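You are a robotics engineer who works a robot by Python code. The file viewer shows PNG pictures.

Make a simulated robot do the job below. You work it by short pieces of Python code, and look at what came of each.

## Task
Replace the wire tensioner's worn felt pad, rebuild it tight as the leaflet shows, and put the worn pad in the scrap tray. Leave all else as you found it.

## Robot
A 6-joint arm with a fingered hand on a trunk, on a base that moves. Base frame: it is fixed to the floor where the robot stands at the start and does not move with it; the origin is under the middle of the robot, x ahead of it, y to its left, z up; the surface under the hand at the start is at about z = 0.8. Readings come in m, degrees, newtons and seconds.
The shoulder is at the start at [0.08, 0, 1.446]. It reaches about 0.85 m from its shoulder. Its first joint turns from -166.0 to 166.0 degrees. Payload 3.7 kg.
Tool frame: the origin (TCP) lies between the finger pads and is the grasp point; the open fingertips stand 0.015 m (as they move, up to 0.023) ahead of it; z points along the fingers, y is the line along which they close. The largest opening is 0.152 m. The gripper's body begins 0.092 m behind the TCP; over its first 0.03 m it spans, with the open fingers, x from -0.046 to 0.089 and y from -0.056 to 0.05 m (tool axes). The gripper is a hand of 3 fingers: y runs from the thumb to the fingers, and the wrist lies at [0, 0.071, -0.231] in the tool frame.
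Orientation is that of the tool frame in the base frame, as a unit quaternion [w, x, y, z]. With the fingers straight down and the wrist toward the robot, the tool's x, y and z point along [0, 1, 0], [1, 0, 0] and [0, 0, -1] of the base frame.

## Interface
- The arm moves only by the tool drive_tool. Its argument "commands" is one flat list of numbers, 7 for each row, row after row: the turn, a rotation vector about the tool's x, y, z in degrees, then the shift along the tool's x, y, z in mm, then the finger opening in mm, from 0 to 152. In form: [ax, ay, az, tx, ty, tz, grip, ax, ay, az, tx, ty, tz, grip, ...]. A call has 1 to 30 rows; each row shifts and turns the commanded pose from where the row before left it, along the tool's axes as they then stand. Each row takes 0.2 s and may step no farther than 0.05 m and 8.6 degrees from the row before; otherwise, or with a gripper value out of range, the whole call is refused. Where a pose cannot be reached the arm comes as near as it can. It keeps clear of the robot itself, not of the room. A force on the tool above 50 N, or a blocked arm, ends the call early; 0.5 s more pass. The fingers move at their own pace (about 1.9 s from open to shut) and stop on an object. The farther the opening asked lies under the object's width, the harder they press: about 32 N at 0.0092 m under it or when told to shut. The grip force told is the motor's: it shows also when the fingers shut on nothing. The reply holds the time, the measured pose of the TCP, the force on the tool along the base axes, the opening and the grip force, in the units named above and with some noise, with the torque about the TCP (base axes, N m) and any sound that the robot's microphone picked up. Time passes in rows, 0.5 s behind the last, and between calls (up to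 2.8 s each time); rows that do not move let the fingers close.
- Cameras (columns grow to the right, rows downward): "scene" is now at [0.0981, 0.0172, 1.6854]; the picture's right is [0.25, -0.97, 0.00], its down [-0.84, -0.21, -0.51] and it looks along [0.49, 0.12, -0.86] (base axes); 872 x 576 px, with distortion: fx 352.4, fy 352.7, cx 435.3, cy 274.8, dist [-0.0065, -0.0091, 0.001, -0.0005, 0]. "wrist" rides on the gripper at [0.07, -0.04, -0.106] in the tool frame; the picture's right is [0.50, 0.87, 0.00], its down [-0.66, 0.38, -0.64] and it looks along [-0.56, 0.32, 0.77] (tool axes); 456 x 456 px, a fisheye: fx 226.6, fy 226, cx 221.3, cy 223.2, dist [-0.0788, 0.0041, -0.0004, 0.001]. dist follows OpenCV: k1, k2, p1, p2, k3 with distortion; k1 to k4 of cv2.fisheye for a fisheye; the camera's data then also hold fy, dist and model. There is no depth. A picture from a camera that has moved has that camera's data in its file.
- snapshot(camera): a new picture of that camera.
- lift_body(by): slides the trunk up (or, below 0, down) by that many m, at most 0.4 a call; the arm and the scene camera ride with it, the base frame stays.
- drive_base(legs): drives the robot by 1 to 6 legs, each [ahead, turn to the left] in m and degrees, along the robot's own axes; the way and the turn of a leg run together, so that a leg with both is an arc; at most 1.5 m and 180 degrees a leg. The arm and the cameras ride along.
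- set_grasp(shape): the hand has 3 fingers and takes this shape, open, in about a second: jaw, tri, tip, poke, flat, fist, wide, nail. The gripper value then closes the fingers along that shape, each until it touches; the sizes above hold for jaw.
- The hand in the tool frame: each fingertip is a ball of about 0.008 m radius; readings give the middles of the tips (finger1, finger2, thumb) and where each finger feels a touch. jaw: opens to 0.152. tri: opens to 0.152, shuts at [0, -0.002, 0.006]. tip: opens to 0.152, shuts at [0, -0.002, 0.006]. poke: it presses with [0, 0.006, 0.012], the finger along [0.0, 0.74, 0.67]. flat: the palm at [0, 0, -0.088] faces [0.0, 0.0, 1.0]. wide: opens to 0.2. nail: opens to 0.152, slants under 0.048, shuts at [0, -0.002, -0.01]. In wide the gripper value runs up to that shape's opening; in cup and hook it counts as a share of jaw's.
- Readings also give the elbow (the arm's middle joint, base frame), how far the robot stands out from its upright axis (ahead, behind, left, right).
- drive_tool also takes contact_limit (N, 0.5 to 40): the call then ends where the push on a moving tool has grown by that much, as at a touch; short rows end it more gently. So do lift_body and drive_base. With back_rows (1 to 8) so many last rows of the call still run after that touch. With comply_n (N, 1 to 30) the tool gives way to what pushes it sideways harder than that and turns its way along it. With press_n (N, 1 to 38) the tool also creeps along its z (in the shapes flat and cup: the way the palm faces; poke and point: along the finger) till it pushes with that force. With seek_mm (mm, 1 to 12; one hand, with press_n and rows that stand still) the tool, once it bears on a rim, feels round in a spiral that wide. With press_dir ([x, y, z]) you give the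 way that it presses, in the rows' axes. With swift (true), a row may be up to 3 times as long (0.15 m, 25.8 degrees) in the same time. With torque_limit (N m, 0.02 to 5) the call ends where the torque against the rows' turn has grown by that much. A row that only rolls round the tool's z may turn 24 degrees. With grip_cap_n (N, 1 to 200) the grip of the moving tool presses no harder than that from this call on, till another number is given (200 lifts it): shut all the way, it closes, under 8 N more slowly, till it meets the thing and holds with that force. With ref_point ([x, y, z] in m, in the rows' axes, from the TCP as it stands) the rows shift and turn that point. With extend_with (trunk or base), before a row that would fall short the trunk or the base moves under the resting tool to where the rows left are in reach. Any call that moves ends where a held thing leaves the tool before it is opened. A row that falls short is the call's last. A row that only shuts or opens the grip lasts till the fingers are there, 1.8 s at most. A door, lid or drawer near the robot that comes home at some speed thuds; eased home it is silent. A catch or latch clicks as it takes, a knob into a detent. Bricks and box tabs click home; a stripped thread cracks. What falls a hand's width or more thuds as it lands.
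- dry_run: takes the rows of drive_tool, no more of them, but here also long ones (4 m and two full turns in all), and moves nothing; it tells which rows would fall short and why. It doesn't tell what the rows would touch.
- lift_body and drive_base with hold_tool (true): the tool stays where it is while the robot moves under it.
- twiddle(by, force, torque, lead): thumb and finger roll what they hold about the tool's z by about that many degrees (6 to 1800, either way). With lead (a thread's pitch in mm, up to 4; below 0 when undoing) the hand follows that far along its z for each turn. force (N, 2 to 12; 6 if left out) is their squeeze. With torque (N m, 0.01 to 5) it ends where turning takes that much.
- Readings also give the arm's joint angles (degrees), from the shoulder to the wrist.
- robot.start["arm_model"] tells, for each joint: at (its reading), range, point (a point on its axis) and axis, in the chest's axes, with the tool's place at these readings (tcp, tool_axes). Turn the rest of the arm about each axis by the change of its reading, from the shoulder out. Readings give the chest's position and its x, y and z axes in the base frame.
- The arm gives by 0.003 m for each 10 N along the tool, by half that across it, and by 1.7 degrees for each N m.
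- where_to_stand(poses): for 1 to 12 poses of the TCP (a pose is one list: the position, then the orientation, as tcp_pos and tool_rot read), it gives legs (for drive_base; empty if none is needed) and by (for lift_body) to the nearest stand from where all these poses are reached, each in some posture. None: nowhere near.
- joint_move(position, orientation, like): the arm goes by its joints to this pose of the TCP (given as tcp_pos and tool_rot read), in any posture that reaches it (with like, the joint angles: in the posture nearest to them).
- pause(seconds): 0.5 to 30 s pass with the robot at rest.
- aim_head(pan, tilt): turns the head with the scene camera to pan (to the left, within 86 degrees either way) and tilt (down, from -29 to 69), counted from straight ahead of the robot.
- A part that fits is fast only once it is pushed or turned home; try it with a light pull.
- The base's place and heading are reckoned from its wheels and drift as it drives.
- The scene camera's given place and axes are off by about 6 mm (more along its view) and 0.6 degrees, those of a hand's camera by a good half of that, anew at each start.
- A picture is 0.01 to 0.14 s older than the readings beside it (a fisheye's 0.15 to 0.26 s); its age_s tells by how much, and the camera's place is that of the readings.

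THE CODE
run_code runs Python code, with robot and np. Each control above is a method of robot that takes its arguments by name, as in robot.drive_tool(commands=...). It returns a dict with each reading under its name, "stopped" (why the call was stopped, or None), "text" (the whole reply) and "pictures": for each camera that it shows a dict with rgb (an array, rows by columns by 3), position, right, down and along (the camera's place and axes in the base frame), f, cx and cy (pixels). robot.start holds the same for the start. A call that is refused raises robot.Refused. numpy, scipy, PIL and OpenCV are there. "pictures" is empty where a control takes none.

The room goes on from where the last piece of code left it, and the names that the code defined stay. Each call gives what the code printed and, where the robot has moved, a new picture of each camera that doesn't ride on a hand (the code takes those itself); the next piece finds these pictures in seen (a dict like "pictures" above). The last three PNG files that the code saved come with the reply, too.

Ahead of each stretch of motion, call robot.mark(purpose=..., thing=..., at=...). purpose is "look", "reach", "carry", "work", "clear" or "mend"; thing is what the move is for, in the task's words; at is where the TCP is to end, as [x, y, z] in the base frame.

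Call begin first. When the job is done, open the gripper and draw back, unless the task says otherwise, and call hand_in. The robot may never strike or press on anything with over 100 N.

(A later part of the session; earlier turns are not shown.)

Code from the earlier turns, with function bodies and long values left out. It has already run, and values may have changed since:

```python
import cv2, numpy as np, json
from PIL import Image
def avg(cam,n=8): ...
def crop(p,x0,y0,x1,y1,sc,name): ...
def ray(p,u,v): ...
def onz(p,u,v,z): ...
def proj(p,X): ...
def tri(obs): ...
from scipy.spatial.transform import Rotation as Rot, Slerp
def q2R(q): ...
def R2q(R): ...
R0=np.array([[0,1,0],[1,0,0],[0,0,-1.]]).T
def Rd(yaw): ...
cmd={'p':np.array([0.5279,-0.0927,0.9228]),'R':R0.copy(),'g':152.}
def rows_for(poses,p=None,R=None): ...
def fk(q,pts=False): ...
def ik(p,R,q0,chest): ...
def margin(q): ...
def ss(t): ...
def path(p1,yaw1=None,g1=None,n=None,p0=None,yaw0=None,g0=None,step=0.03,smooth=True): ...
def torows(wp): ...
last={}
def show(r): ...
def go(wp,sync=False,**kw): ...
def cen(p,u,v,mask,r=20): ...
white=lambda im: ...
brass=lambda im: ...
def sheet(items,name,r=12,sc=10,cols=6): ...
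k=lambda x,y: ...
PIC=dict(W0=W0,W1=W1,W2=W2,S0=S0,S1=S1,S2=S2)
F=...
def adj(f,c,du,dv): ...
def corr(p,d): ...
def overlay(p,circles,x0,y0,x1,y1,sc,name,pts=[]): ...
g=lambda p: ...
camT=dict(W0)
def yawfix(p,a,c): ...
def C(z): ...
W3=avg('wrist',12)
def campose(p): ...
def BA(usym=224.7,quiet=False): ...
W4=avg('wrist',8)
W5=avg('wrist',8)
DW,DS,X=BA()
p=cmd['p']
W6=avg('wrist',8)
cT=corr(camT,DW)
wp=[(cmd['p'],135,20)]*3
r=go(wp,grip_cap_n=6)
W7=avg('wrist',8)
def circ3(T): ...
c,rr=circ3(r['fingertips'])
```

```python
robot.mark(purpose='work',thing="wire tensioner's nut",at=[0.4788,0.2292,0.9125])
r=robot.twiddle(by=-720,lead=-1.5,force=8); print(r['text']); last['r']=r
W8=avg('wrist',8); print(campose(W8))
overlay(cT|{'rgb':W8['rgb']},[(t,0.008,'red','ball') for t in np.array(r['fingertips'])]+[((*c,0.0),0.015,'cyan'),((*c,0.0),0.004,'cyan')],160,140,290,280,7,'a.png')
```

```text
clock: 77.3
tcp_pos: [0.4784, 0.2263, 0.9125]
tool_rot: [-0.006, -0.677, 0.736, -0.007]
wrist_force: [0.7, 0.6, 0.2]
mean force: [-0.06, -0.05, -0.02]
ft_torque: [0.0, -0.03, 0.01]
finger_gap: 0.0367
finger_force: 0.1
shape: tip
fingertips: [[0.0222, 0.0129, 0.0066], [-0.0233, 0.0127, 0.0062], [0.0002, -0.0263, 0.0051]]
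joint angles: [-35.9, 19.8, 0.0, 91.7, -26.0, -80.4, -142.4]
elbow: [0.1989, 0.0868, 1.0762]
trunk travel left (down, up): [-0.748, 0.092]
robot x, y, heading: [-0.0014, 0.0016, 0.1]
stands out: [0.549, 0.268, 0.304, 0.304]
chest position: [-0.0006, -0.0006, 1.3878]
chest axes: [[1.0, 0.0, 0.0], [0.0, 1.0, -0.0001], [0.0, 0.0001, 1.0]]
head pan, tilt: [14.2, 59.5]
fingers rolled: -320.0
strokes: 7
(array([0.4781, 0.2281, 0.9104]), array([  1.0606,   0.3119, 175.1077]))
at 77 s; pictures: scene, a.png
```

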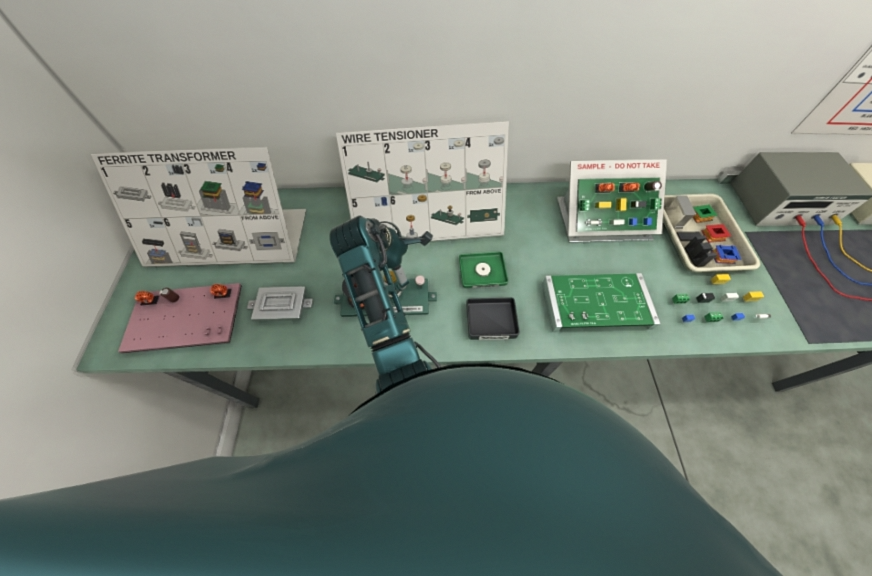

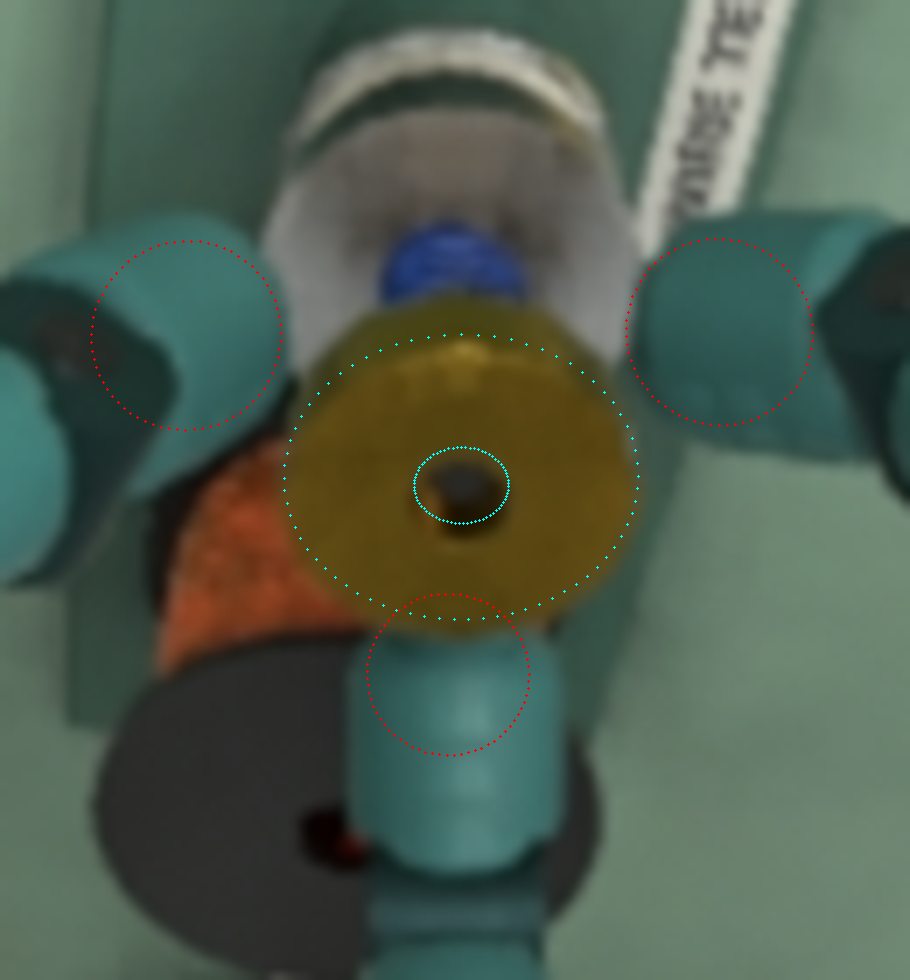

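```python
crop(W8,0,0,456,456,2.4,'a.png')
im=Image.new('RGB',(1200,900))
for i,p in enumerate((W6,W8)):
    a=p['rgb'][135:240,190:260].astype(float); a=np.clip(a*1.6,0,255).astype(np.uint8)
    im.paste(Image.fromarray(a).resize((595,892),Image.LANCZOS),(600*i,0))
im.save('b.png')
for p in (W6,W7,W8):
    print(np.round(p['rgb'][138:235,224:227].astype(float).mean(1)@[1,1,1]/3).astype(int))
```

```text
[ 77  81 112 157 162 171 182 180 157  98  66  68  69  75  86  91  94  96  95  96  95  94  94  94  93  90  87  83  78  74  71  75  81  85  91  96  92  95  95
  84  76  69  66  64  63  63  75  93  89  75  64  63  63  62  61  60  60  60  60  59  58  57  59  61  59  54  51  51  50  49  41  30  26  28  51  84  80  65
  60  61  61  61  61  61  61  60  59  59  63  75  87  94  94  94  94  96  98]
[ 78  77  76  98 143 157 164 177 181 164 110  68  64  66  70  82  93  98  98  98  98  96  93  92  91  88  85  84  83  78  73  72  76  82  80  83 103  96  93
 106  87  77  77  69  64  63  62  61  64  84  99  77  59  57  56  56  54  53  53  53  54  54  53  52  54  56  53  48  48  48  48  47  44  39  36  36  40  54
  70  65  57  55  55  55  55  56  55  54  52  54  73  97 107 113 117 119 120]
[ 72  71  71  72  72  80 107 135 148 159 158 124  78  51  48  51  58  77  97 103 100  97  94  93  93  94  93  91  89  85  78  74  72  67  62  70  86  86  79
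  77  73  71  69  63  57  54  52  52  51  50  63  91  94  84  76  73  71  67  60  56  54  55  55  55  55  55  56  53  43  39  39  39  36  29  20  17  18  20
  31  55  63  58  55  56  55  55  55  55  56  56  54  52  56  63  70  75  80]
at 77 s; pictures: a.png, b.png
```

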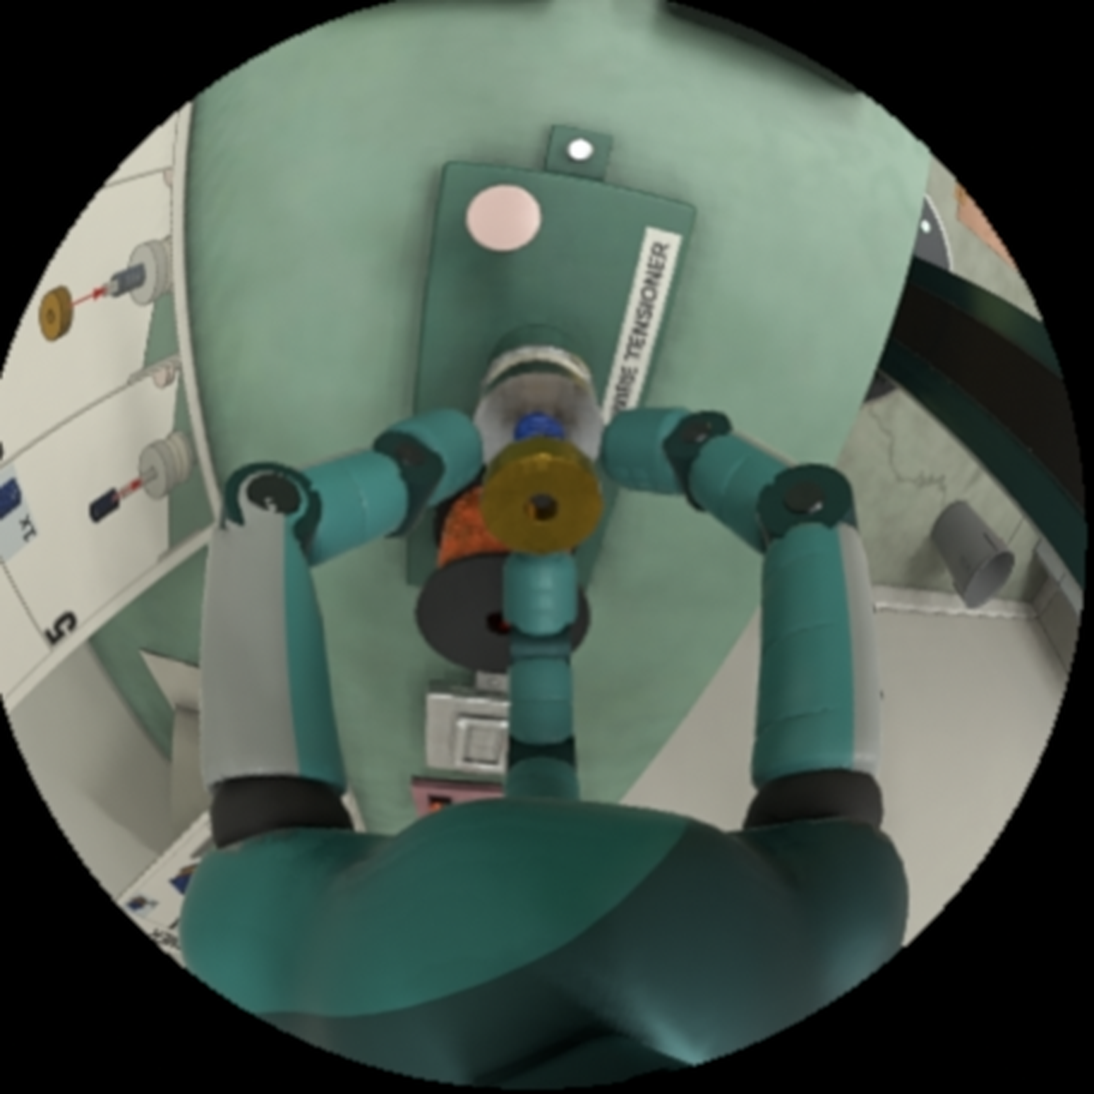

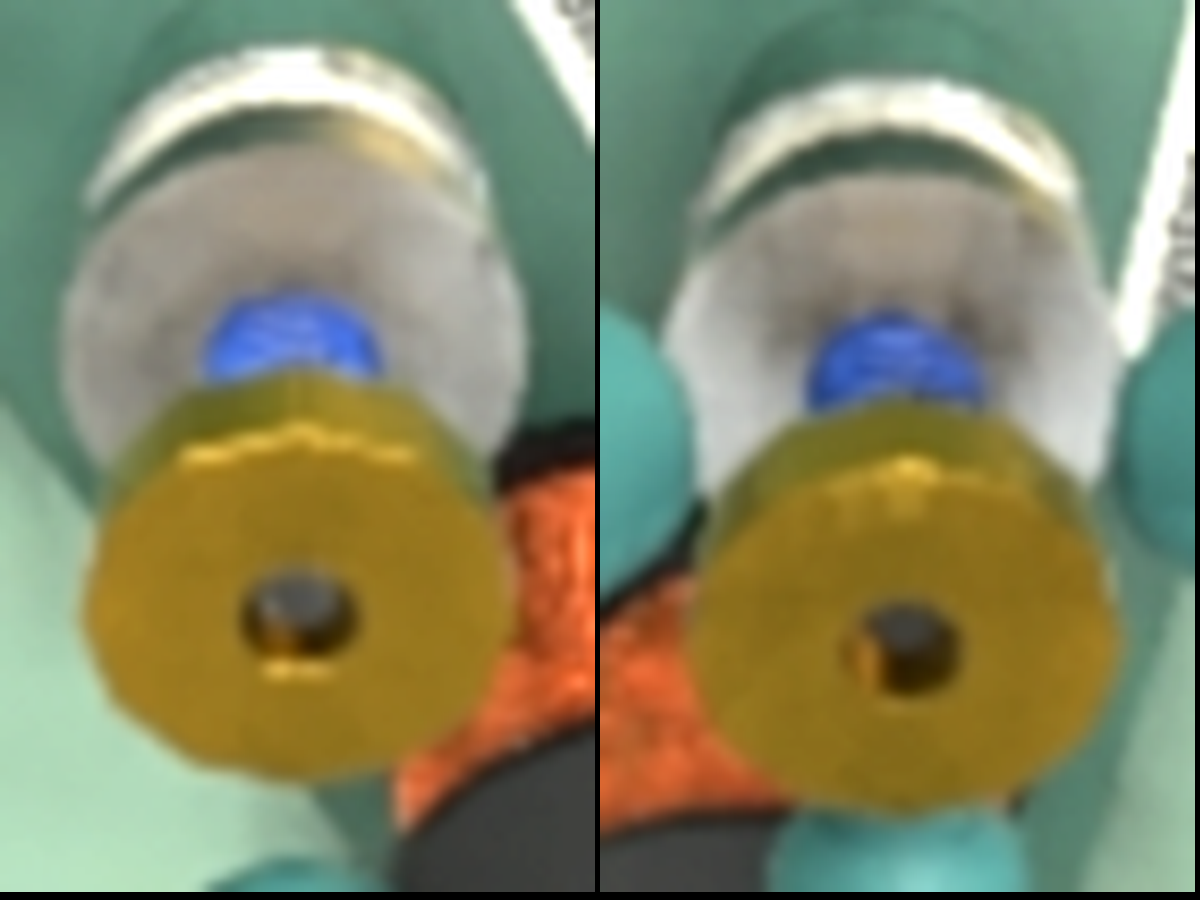

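```python
def tw(**kw):
    r=robot.twiddle(**kw); show(r); p=avg('wrist',8); print(campose(p)); return r,p
def pair(ps,name,box=(185,130,265,245),sc=7,gain=1.5):
    w,h=(box[2]-box[0])*sc,(box[3]-box[1])*sc
    im=Image.new('RGB',((w+4)*len(ps),h))
    for i,p in enumerate(ps):
        a=p['rgb'][box[1]:box[3],box[0]:box[2]].astype(float); a=np.clip(a*gain,0,255).astype(np.uint8)
        im.paste(Image.fromarray(a).resize((w,h),Image.LANCZOS),((w+4)*i,0))
    im.save(name)
robot.mark(purpose='work',thing="wire tensioner's nut",at=[0.4785,0.2285,0.918])
r,W9=tw(by=-1440,lead=-1.5,force=8)
pair([W8,W9],'a.png')
```

```text
stopped: None; clock: 146.6; tcp_pos: [0.4793, 0.2282, 0.9117]; tool_rot: [-0.006, -0.68, 0.733, -0.013]; wrist_force: [-0.4, 0.4, -0.6]; ft_torque: [-0.02, 0.0, -0.02]; finger_gap: 0.0367; finger_force: 0.1; fingertips: [[0.0233, 0.0141, 0.006], [-0.0243, 0.0139, 0.0066], [0.0001, -0.0266, 0.0063]]; joint angles: [-36.3, 19.8, 0.0, 91.8, -26.5, -80.3, -142.8]; chest position: [-0.0006, -0.0006, 1.3878]
  extra {'mean force': [-0.08, -0.03, -0.06], 'fingers rolled': -330.0, 'strokes': 7}
(array([0.4793, 0.2296, 0.9118]), array([  1.4898,   0.5717, 175.5305]))
at 147 s; pictures: scene, a.png
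```

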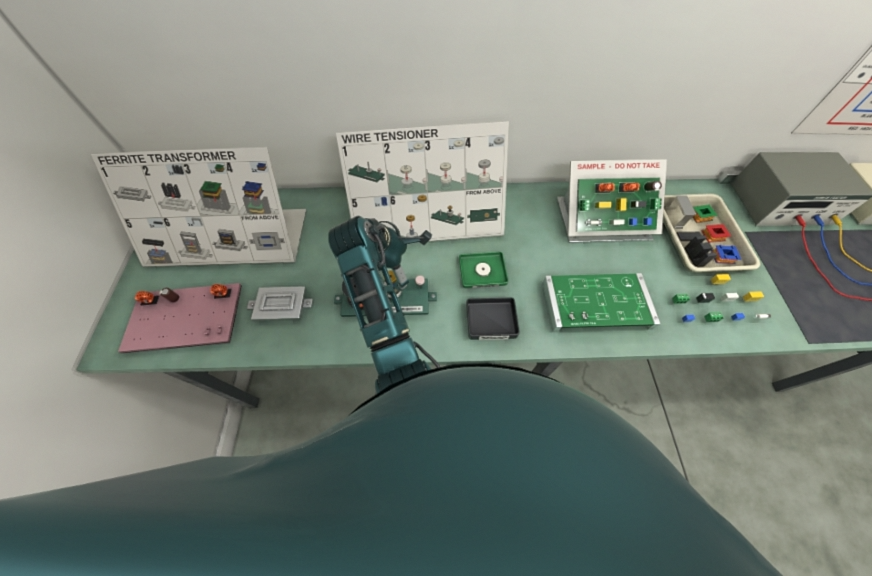

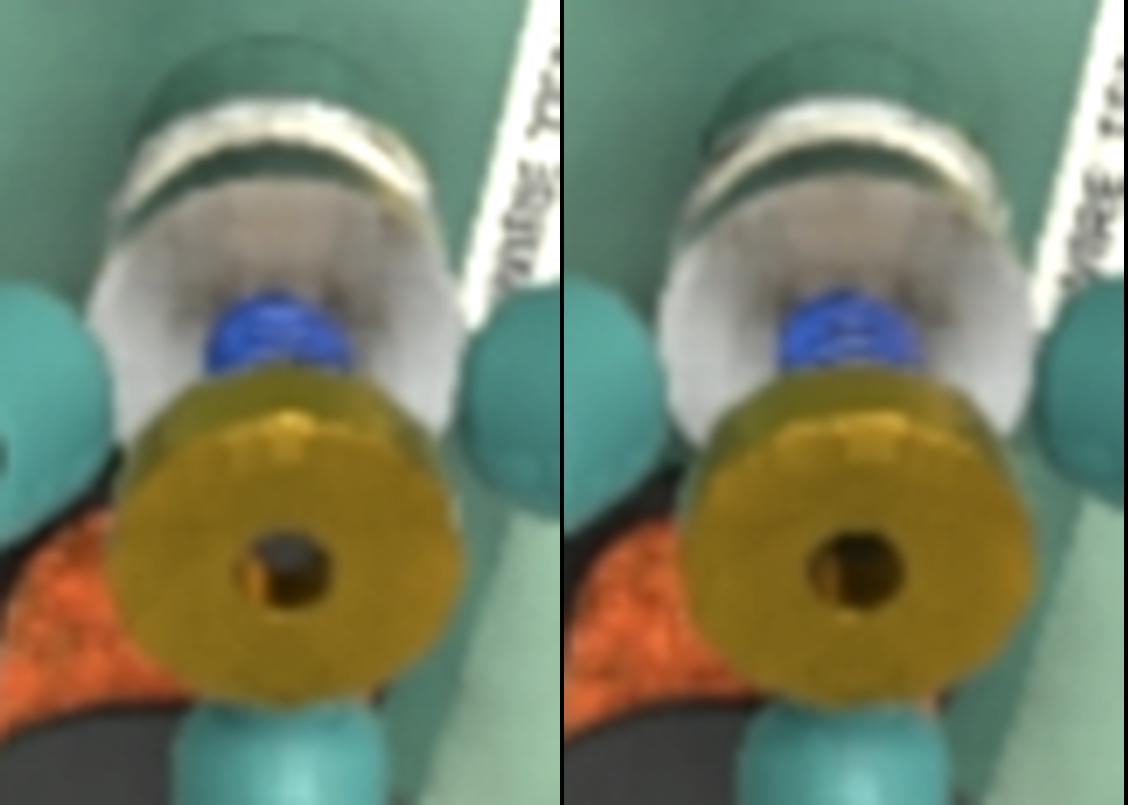

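```python
tp,e=campose(W9)
cmd['p']=(tp+np.array(r['tcp_pos']))/2; cmd['R']=Rot.from_euler('xyz',e-np.array([.15,.1,-.25]),degrees=True).as_matrix()@R0; cmd['yaw']=e[2]+.25; cmd['g']=37
POST=np.array([0.4783,0.2282])
def P(z,xy=None): xy=POST if xy is None else xy; return np.array([xy[0],xy[1],z])
def ease(n): 
    w=np.array([min(i+0.6,n-i-0.4,2.0) for i in range(n)]); return np.cumsum(w)/w.sum()
def turn(z0,z1,y0,y1,g,n): return [(P(z0+(z1-z0)*t),y0+(y1-y0)*t,g) for t in ease(n)]
def quiet(wp,**kw):
    r=robot.drive_tool(commands=torows(wp),**kw); last['r']=r
    cmd['p']=np.array(wp[-1][0]); cmd['yaw']=wp[-1][1]; cmd['R']=Rd(cmd['yaw']); cmd['g']=wp[-1][2]
    c,rr=circ3(r['fingertips']); R=q2R(r['tool_rot'])
    print(r['stopped'],r['clock'],r['tcp_pos'],'yaw',Rot.from_matrix(R@R0.T).as_euler('xyz',degrees=True).round(1),'F',r.get('mean force',r['wrist_force']),'T',r['ft_torque'],'gap',r['finger_gap'],r['finger_force'],'c',(c*1000).round(1),round(rr*1000,1),'tz',[t[2] for t in r['fingertips']],(np.array(r['tcp_pos'])+R@np.r_[c,0])[:2], {k:v for k,v in r.items() if 'sound' in k or 'heard' in k})
    return r
zn=0.9120
YA,YB=122,196
wp=turn(cmd['p'][2],zn,cmd['yaw'],YA,42,5)+[(P(zn),YA,42),(P(zn),YA,20)]+turn(zn,zn+0.0013,YA,YB,20,8)+[(P(zn+0.0013),YB,20)]*2
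print(robot.dry_run(commands=torows(wp))['text'])
r=quiet(wp,grip_cap_n=9); print(r['text'])
W10=avg('wrist',8); pair([W9,W10],'a.png')
```

```text
every row is in reach
fingertips at the last pose, as now bent (base frame): [[0.472, 0.2, 0.908], [0.459, 0.246, 0.907], [0.505, 0.234, 0.908]]
None 151.0 [0.4789, 0.227, 0.9128] yaw [   0.4    0.2 -164.3] F [-1.43, 1.98, -2.1] T [0.05, 0.02, -0.05] gap 0.0261 8.8 c [-1.8  0.3] 21.2 tz [0.0056, 0.0068, 0.0065] [0.4782 0.2287] {}
clock: 151.0
tcp_pos: [0.4789, 0.227, 0.9128]
tool_rot: [0.001, 0.797, -0.604, 0.004]
wrist_force: [-0.9, 1.8, -2.4]
mean force: [-1.43, 1.98, -2.1]
ft_torque: [0.05, 0.02, -0.05]
finger_gap: 0.0261
finger_force: 8.8
shape: tip
fingertips: [[0.0176, 0.0088, 0.0056], [-0.0203, 0.0106, 0.0068], [0.0005, -0.0208, 0.0065]]
touch: [[0.0128, 0.0068, 0.0054], [-0.0153, 0.0078, 0.0062], [0.001, -0.0147, 0.0064]]
joint angles: [-32.3, 17.5, 0.0, 95.8, -11.4, -74.6, -164.3]
elbow: [0.1962, 0.0736, 1.0746]
joints allow a turn about the tool's z of: [90.0, 0.0]
trunk travel left (down, up): [-0.748, 0.092]
robot x, y, heading: [-0.0014, 0.0016, 0.1]
stands out: [0.56, 0.268, 0.304, 0.304]
chest position: [-0.0001, 0.0009, 1.3867]
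chest axes: [[1.0, 0.0001, -0.0003], [-0.0001, 1.0, -0.0008], [0.0002, 0.0008, 1.0]]
head pan, tilt: [14.2, 59.5]
at 151 s; pictures: scene, a.png
```

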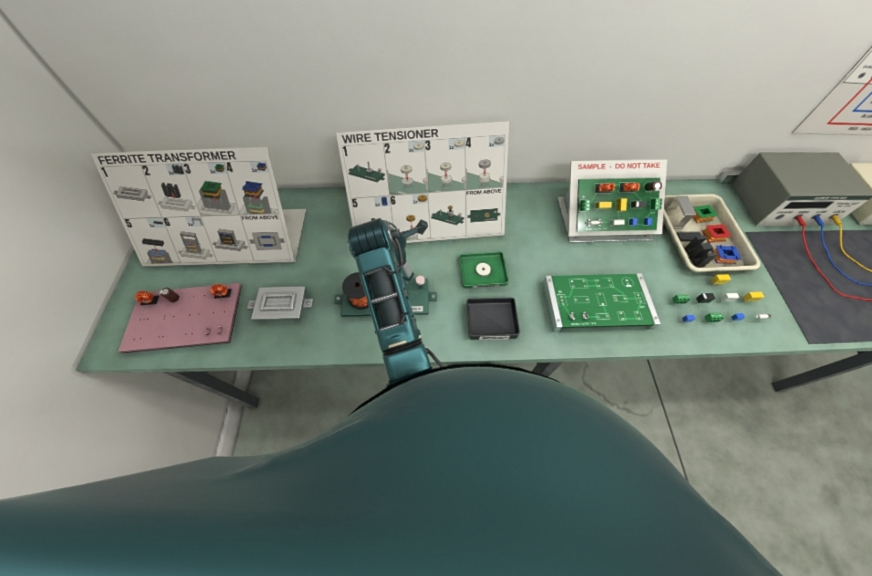

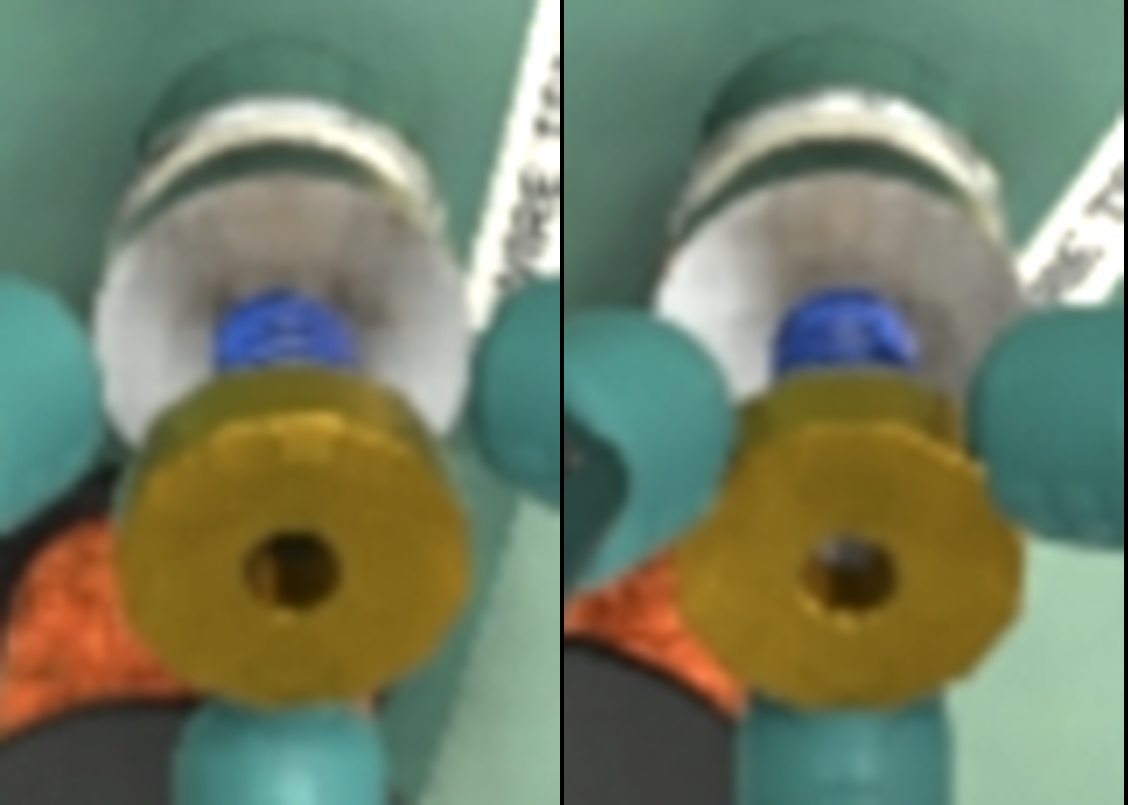

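```python
POST=np.array([0.4778,0.2290])
tot=650+74
zn+=0.00026
def undo_stroke():
    global zn,tot
    wp=[(cmd['p'].copy(),cmd['yaw'],42)]+turn(cmd['p'][2],zn,cmd['yaw'],YA,42,5)+[(P(zn),YA,42),(P(zn),YA,20)]+turn(zn,zn+0.0014,YA,YB,20,8)+[(P(zn+0.0014),YB,20)]*2
    r=quiet(wp); zn+=0.00026; tot+=74
    return r
for i in range(6):
    r=undo_stroke()
    if r['stopped'] or r['mean force'][2]>-1.0: break
print(tot,zn)
W11=avg('wrist',8); pair([W10,W11],'a.png')
```

```text
None 157.8 [0.4788, 0.2272, 0.9131] yaw [   0.2    0.3 -164.1] F [0.67, -0.33, -1.45] T [-0.01, 0.0, 0.0] gap 0.0255 8.8 c [0.8 0.3] 21.1 tz [0.0063, 0.0054, 0.0065] [0.4787 0.2263] {}
None 163.7 [0.4782, 0.2283, 0.9142] yaw [   0.1    0.2 -164.2] F [1.31, -1.29, -0.37] T [0.0, -0.01, -0.03] gap 0.0274 7.9 c [-0.2 -1.3] 21.1 tz [0.0066, 0.0054, 0.0059] [0.4794 0.2288] {}
872 0.9127800000000001
at 164 s; pictures: scene, a.png
```

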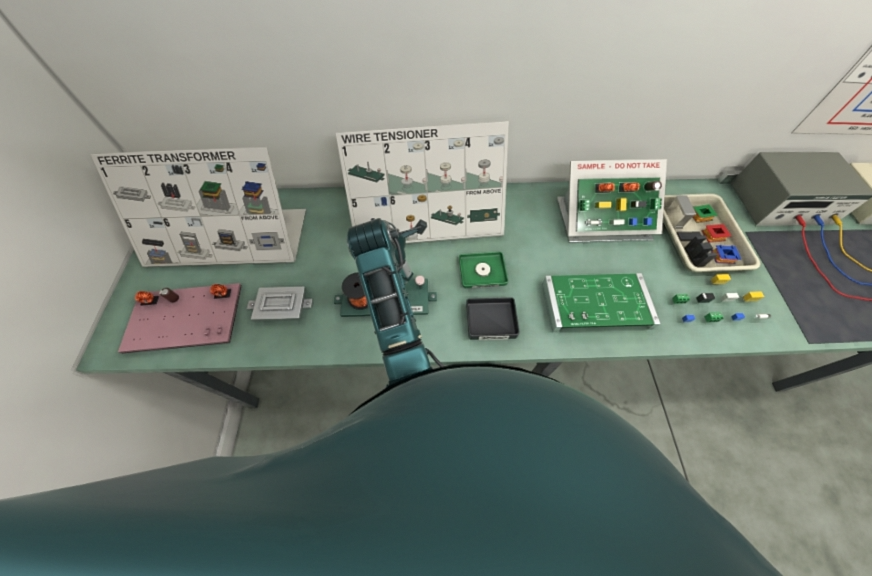

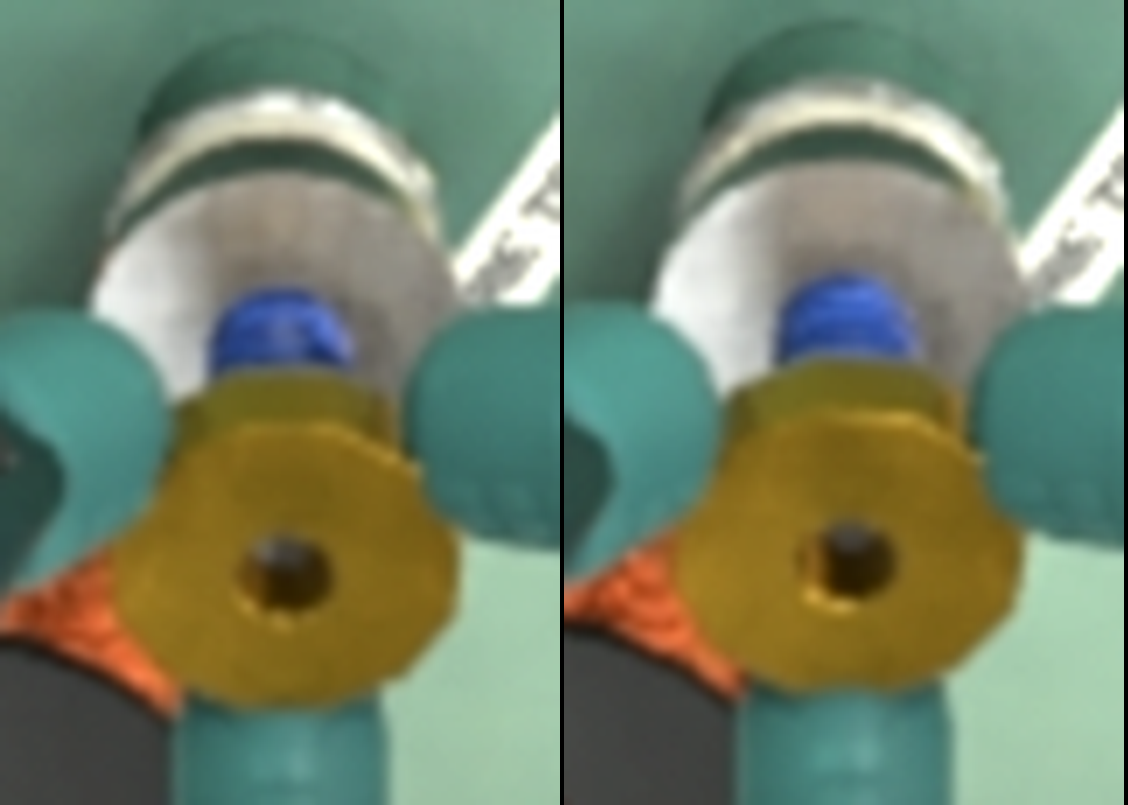

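```python
z=cmd['p'][2]+0.002
r=quiet([(P(z),YB,20)]*3)
W12=avg('wrist',8); pair([W11,W12],'a.png')
```

```text
None 164.8 [0.4782, 0.2282, 0.9146] yaw [   0.1   -0.1 -164.2] F [2.74, -0.73, -3.94] T [0.01, -0.04, 0.01] gap 0.0274 8.8 c [-0.2 -1.3] 21.1 tz [0.0066, 0.0054, 0.0059] [0.4794 0.2287] {}
at 165 s; pictures: scene, a.png
```

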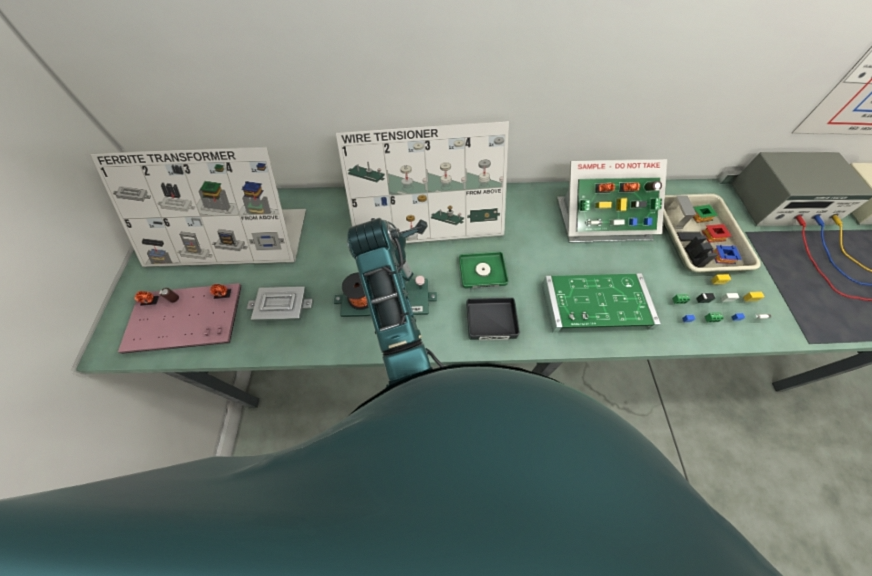

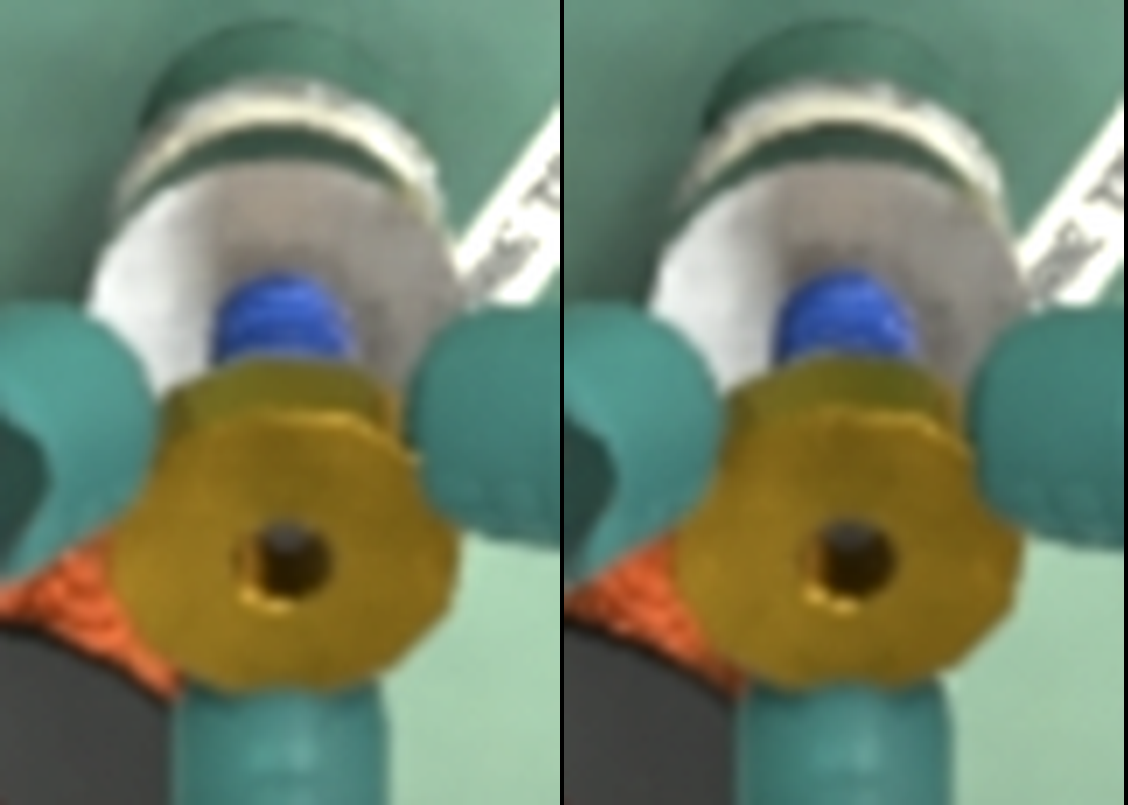

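```python
POST=np.array([0.4781,0.2287]); zn=0.9133
def undo_stroke():
    global zn,tot
    wp=[(cmd['p']-[0,0,0.001],cmd['yaw'],42),(P(zn),cmd['yaw'],42)]+turn(zn,zn,cmd['yaw'],YA,42,5)+[(P(zn),YA,42),(P(zn),YA,20)]+turn(zn,zn+0.0005,YA,YB,20,8)+[(P(zn+0.0026),YB,20)]*3
    r=quiet(wp); zn+=0.0003; tot+=74
    return r
for i in range(6):
    r=undo_stroke()
    if r['stopped'] or r['mean force'][2]>-1.3: break
print(tot,zn)
W13=avg('wrist',8); pair([W12,W13],'a.png')
```

```text
None 171.1 [0.4781, 0.2273, 0.9152] yaw [   0.4    0.  -164.1] F [-0.57, -0.44, -1.76] T [0.0, 0.02, -0.02] gap 0.0272 6.2 c [-1.1 -0.7] 21.7 tz [0.0066, 0.006, 0.0059] [0.4785 0.2286] {}
None 176.7 [0.4792, 0.2277, 0.9166] yaw [   0.1   -0.1 -164. ] F [0.88, -2.17, -3.18] T [-0.03, -0.01, -0.03] gap 0.0293 9.5 c [-0.6  0.2] 20.8 tz [0.0066, 0.0054, 0.0049] [0.4789 0.2282] {}
None 182.6 [0.4777, 0.2271, 0.9159] yaw [   0.4    0.  -164.2] F [1.17, 1.91, -0.71] T [0.04, -0.04, -0.02] gap 0.0274 8.8 c [-0.8 -0.1] 21.1 tz [0.0045, 0.0065, 0.0063] [0.4776 0.2279] {}
1094 0.9141999999999999
at 183 s; pictures: scene, a.png
```

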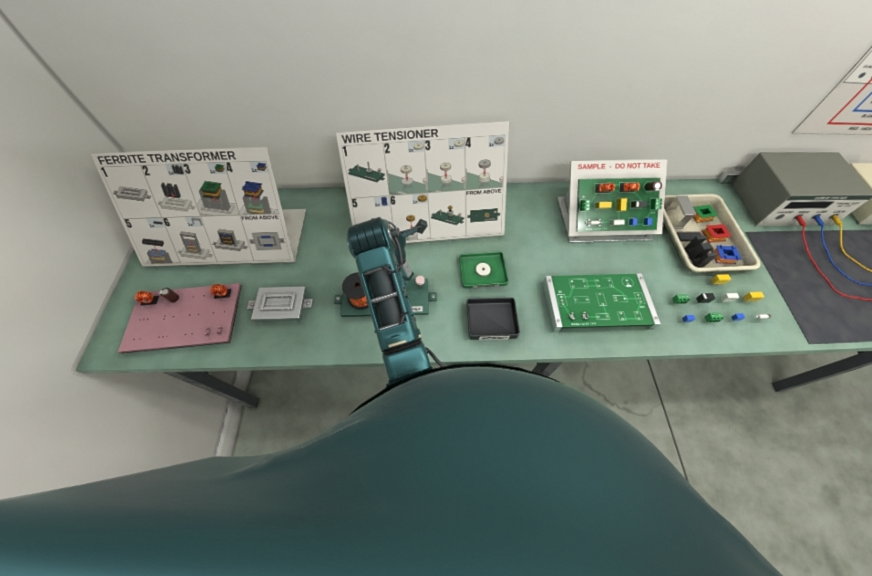

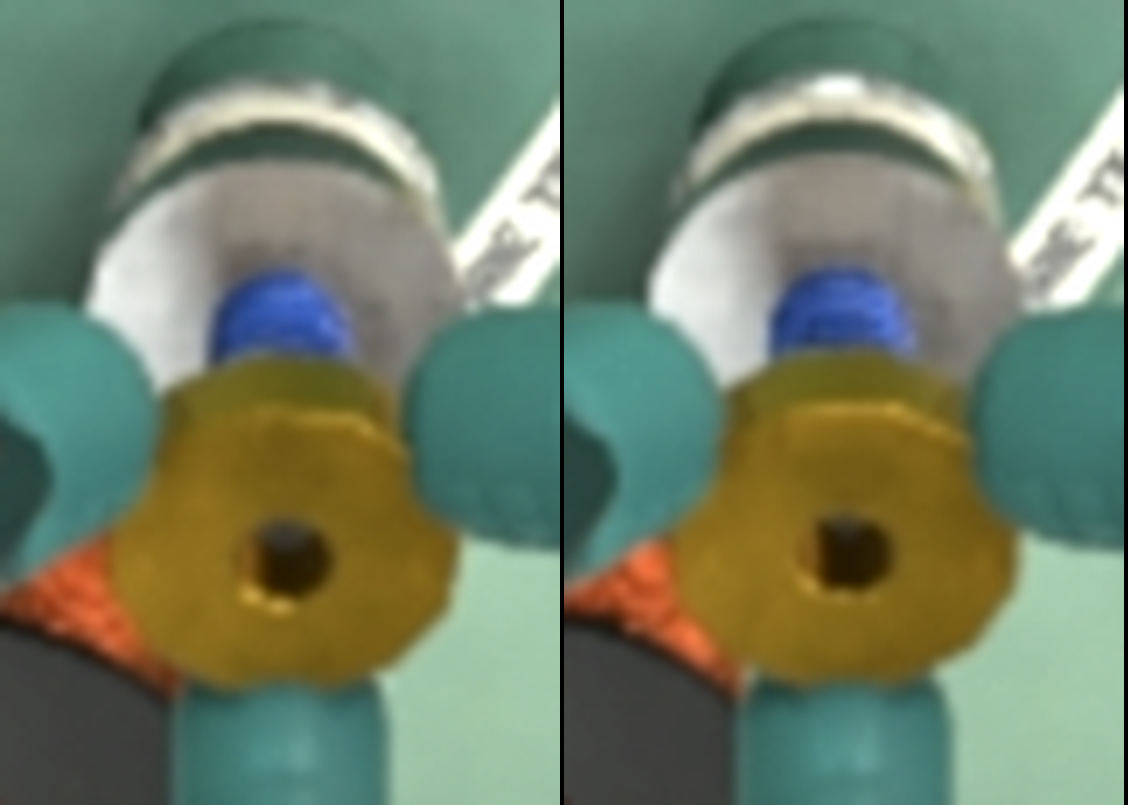

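```python
def undo_stroke():
    global zn,tot
    wp=[(P((cmd['p'][2]+zn)/2),cmd['yaw'],42),(P(zn),cmd['yaw'],42)]+turn(zn,zn,cmd['yaw'],YA,42,5)+[(P(zn),YA,42),(P(zn),YA,20)]+turn(zn,zn+0.0008,YA,YB,20,8)+[(P(zn+0.0034),YB,20)]*3
    r=quiet(wp); zn+=0.00026; tot+=74
    return r
r=quiet([(P(cmd['p'][2]+0.0015),YB,20)]*3)
zn=0.9140
if r['mean force'][2]<-1.5:
  for i in range(5):
    r=undo_stroke()
    if r['stopped'] or r['mean force'][2]>-1.3: break
print(tot,zn)
W14=avg('wrist',8); pair([W13,W14],'a.png')
```

```text
None 183.3 [0.4786, 0.2277, 0.9163] yaw [   0.4   -0.1 -164.2] F [1.74, 1.21, -5.14] T [0.02, -0.03, -0.04] gap 0.0272 8.5 c [-0.8 -0.1] 21.1 tz [0.0045, 0.0065, 0.0063] [0.4785 0.2285] {}
None 188.3 [0.4799, 0.2254, 0.916] yaw [   0.6    0.4 -163.7] F [2.46, -2.0, -3.84] T [0.0, -0.02, 0.0] gap 0.0251 8.6 c [-0.2  0.2] 21.4 tz [0.0067, 0.0065, 0.0063] [0.4796 0.2255] {}
None 193.2 [0.4785, 0.2278, 0.9161] yaw [   0.     0.  -164.2] F [1.37, 2.37, -3.59] T [0.04, 0.01, -0.04] gap 0.0293 9.1 c [-1.  -0.9] 21.3 tz [0.0052, 0.0048, 0.0063] [0.4791 0.229 ] {}
None 198.8 [0.4775, 0.2281, 0.9163] yaw [   0.2   -0.1 -164.2] F [-0.57, -0.02, -4.97] T [0.04, -0.02, -0.04] gap 0.0275 8.3 c [-0.8 -0.3] 20.6 tz [0.0061, 0.0066, 0.0056] [0.4776 0.2289] {}
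None 204.2 [0.4791, 0.2267, 0.9185] yaw [   0.5    0.1 -164.2] F [2.6, 0.75, -4.78] T [-0.03, -0.03, -0.07] gap 0.0281 8.9 c [-0.9 -0.2] 20.7 tz [0.0061, 0.0064, 0.0056] [0.4791 0.2276] {}
None 209.3 [0.479, 0.2277, 0.9162] yaw [  -0.1   -0.1 -164.3] F [-0.39, -0.09, -5.35] T [-0.02, -0.01, -0.03] gap 0.0313 8.8 c [-0.7 -0.2] 21.0 tz [0.0047, 0.0064, 0.0055] [0.479  0.2284] {}
1464 0.9153000000000002
at 209 s; pictures: scene, a.png
```

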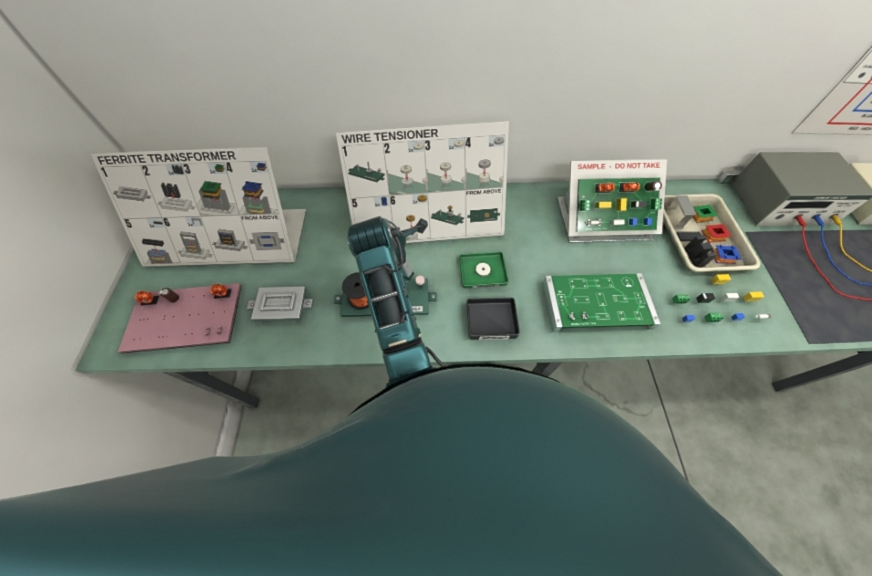

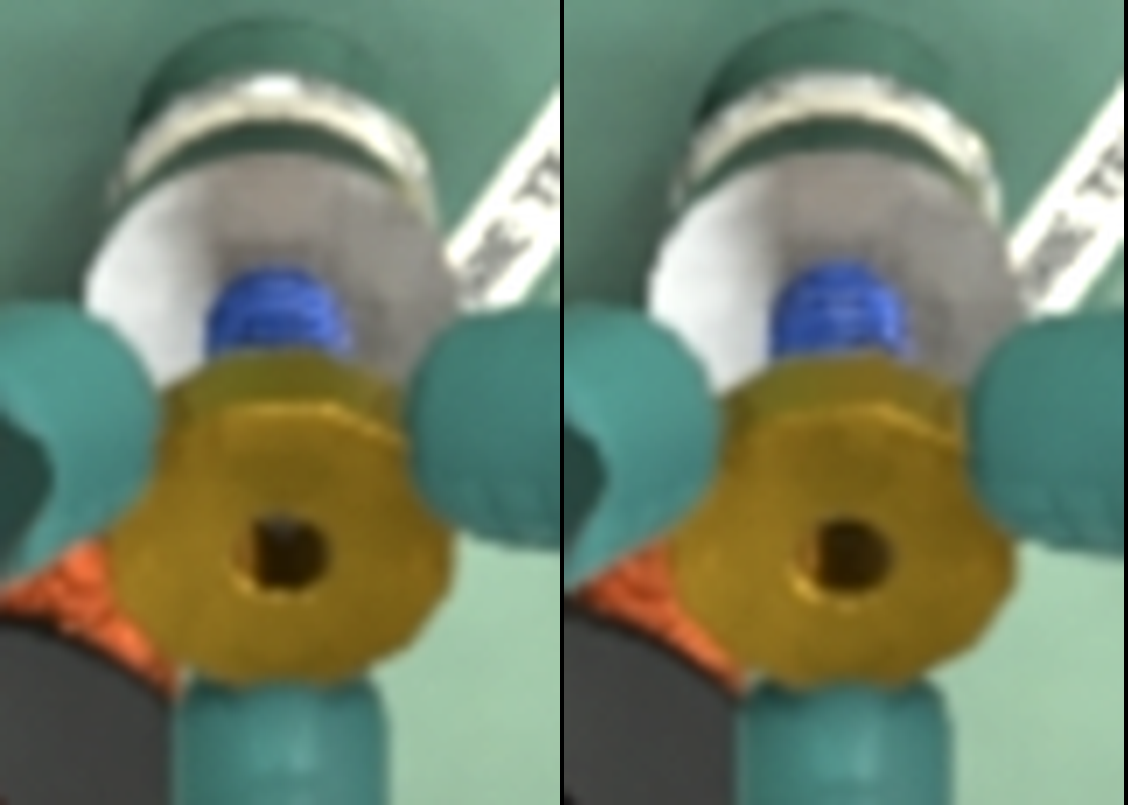

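```python
POST=np.array([0.4785,0.2287])
for i in range(8):
    r=undo_stroke()
    if r['stopped'] or r['mean force'][2]>-1.5: break
print(tot,zn)
W15=avg('wrist',8); pair([W14,W15],'a.png')
```

```text
None 214.9 [0.4792, 0.2279, 0.9178] yaw [   0.     0.2 -164. ] F [-0.1, -0.35, -0.83] T [0.01, 0.02, 0.04] gap 0.0288 8.6 c [-0.6  0.4] 20.8 tz [0.0049, 0.0045, 0.0059] [0.4786 0.2284] {}
1538 0.9155600000000003
at 215 s; pictures: scene, a.png
```

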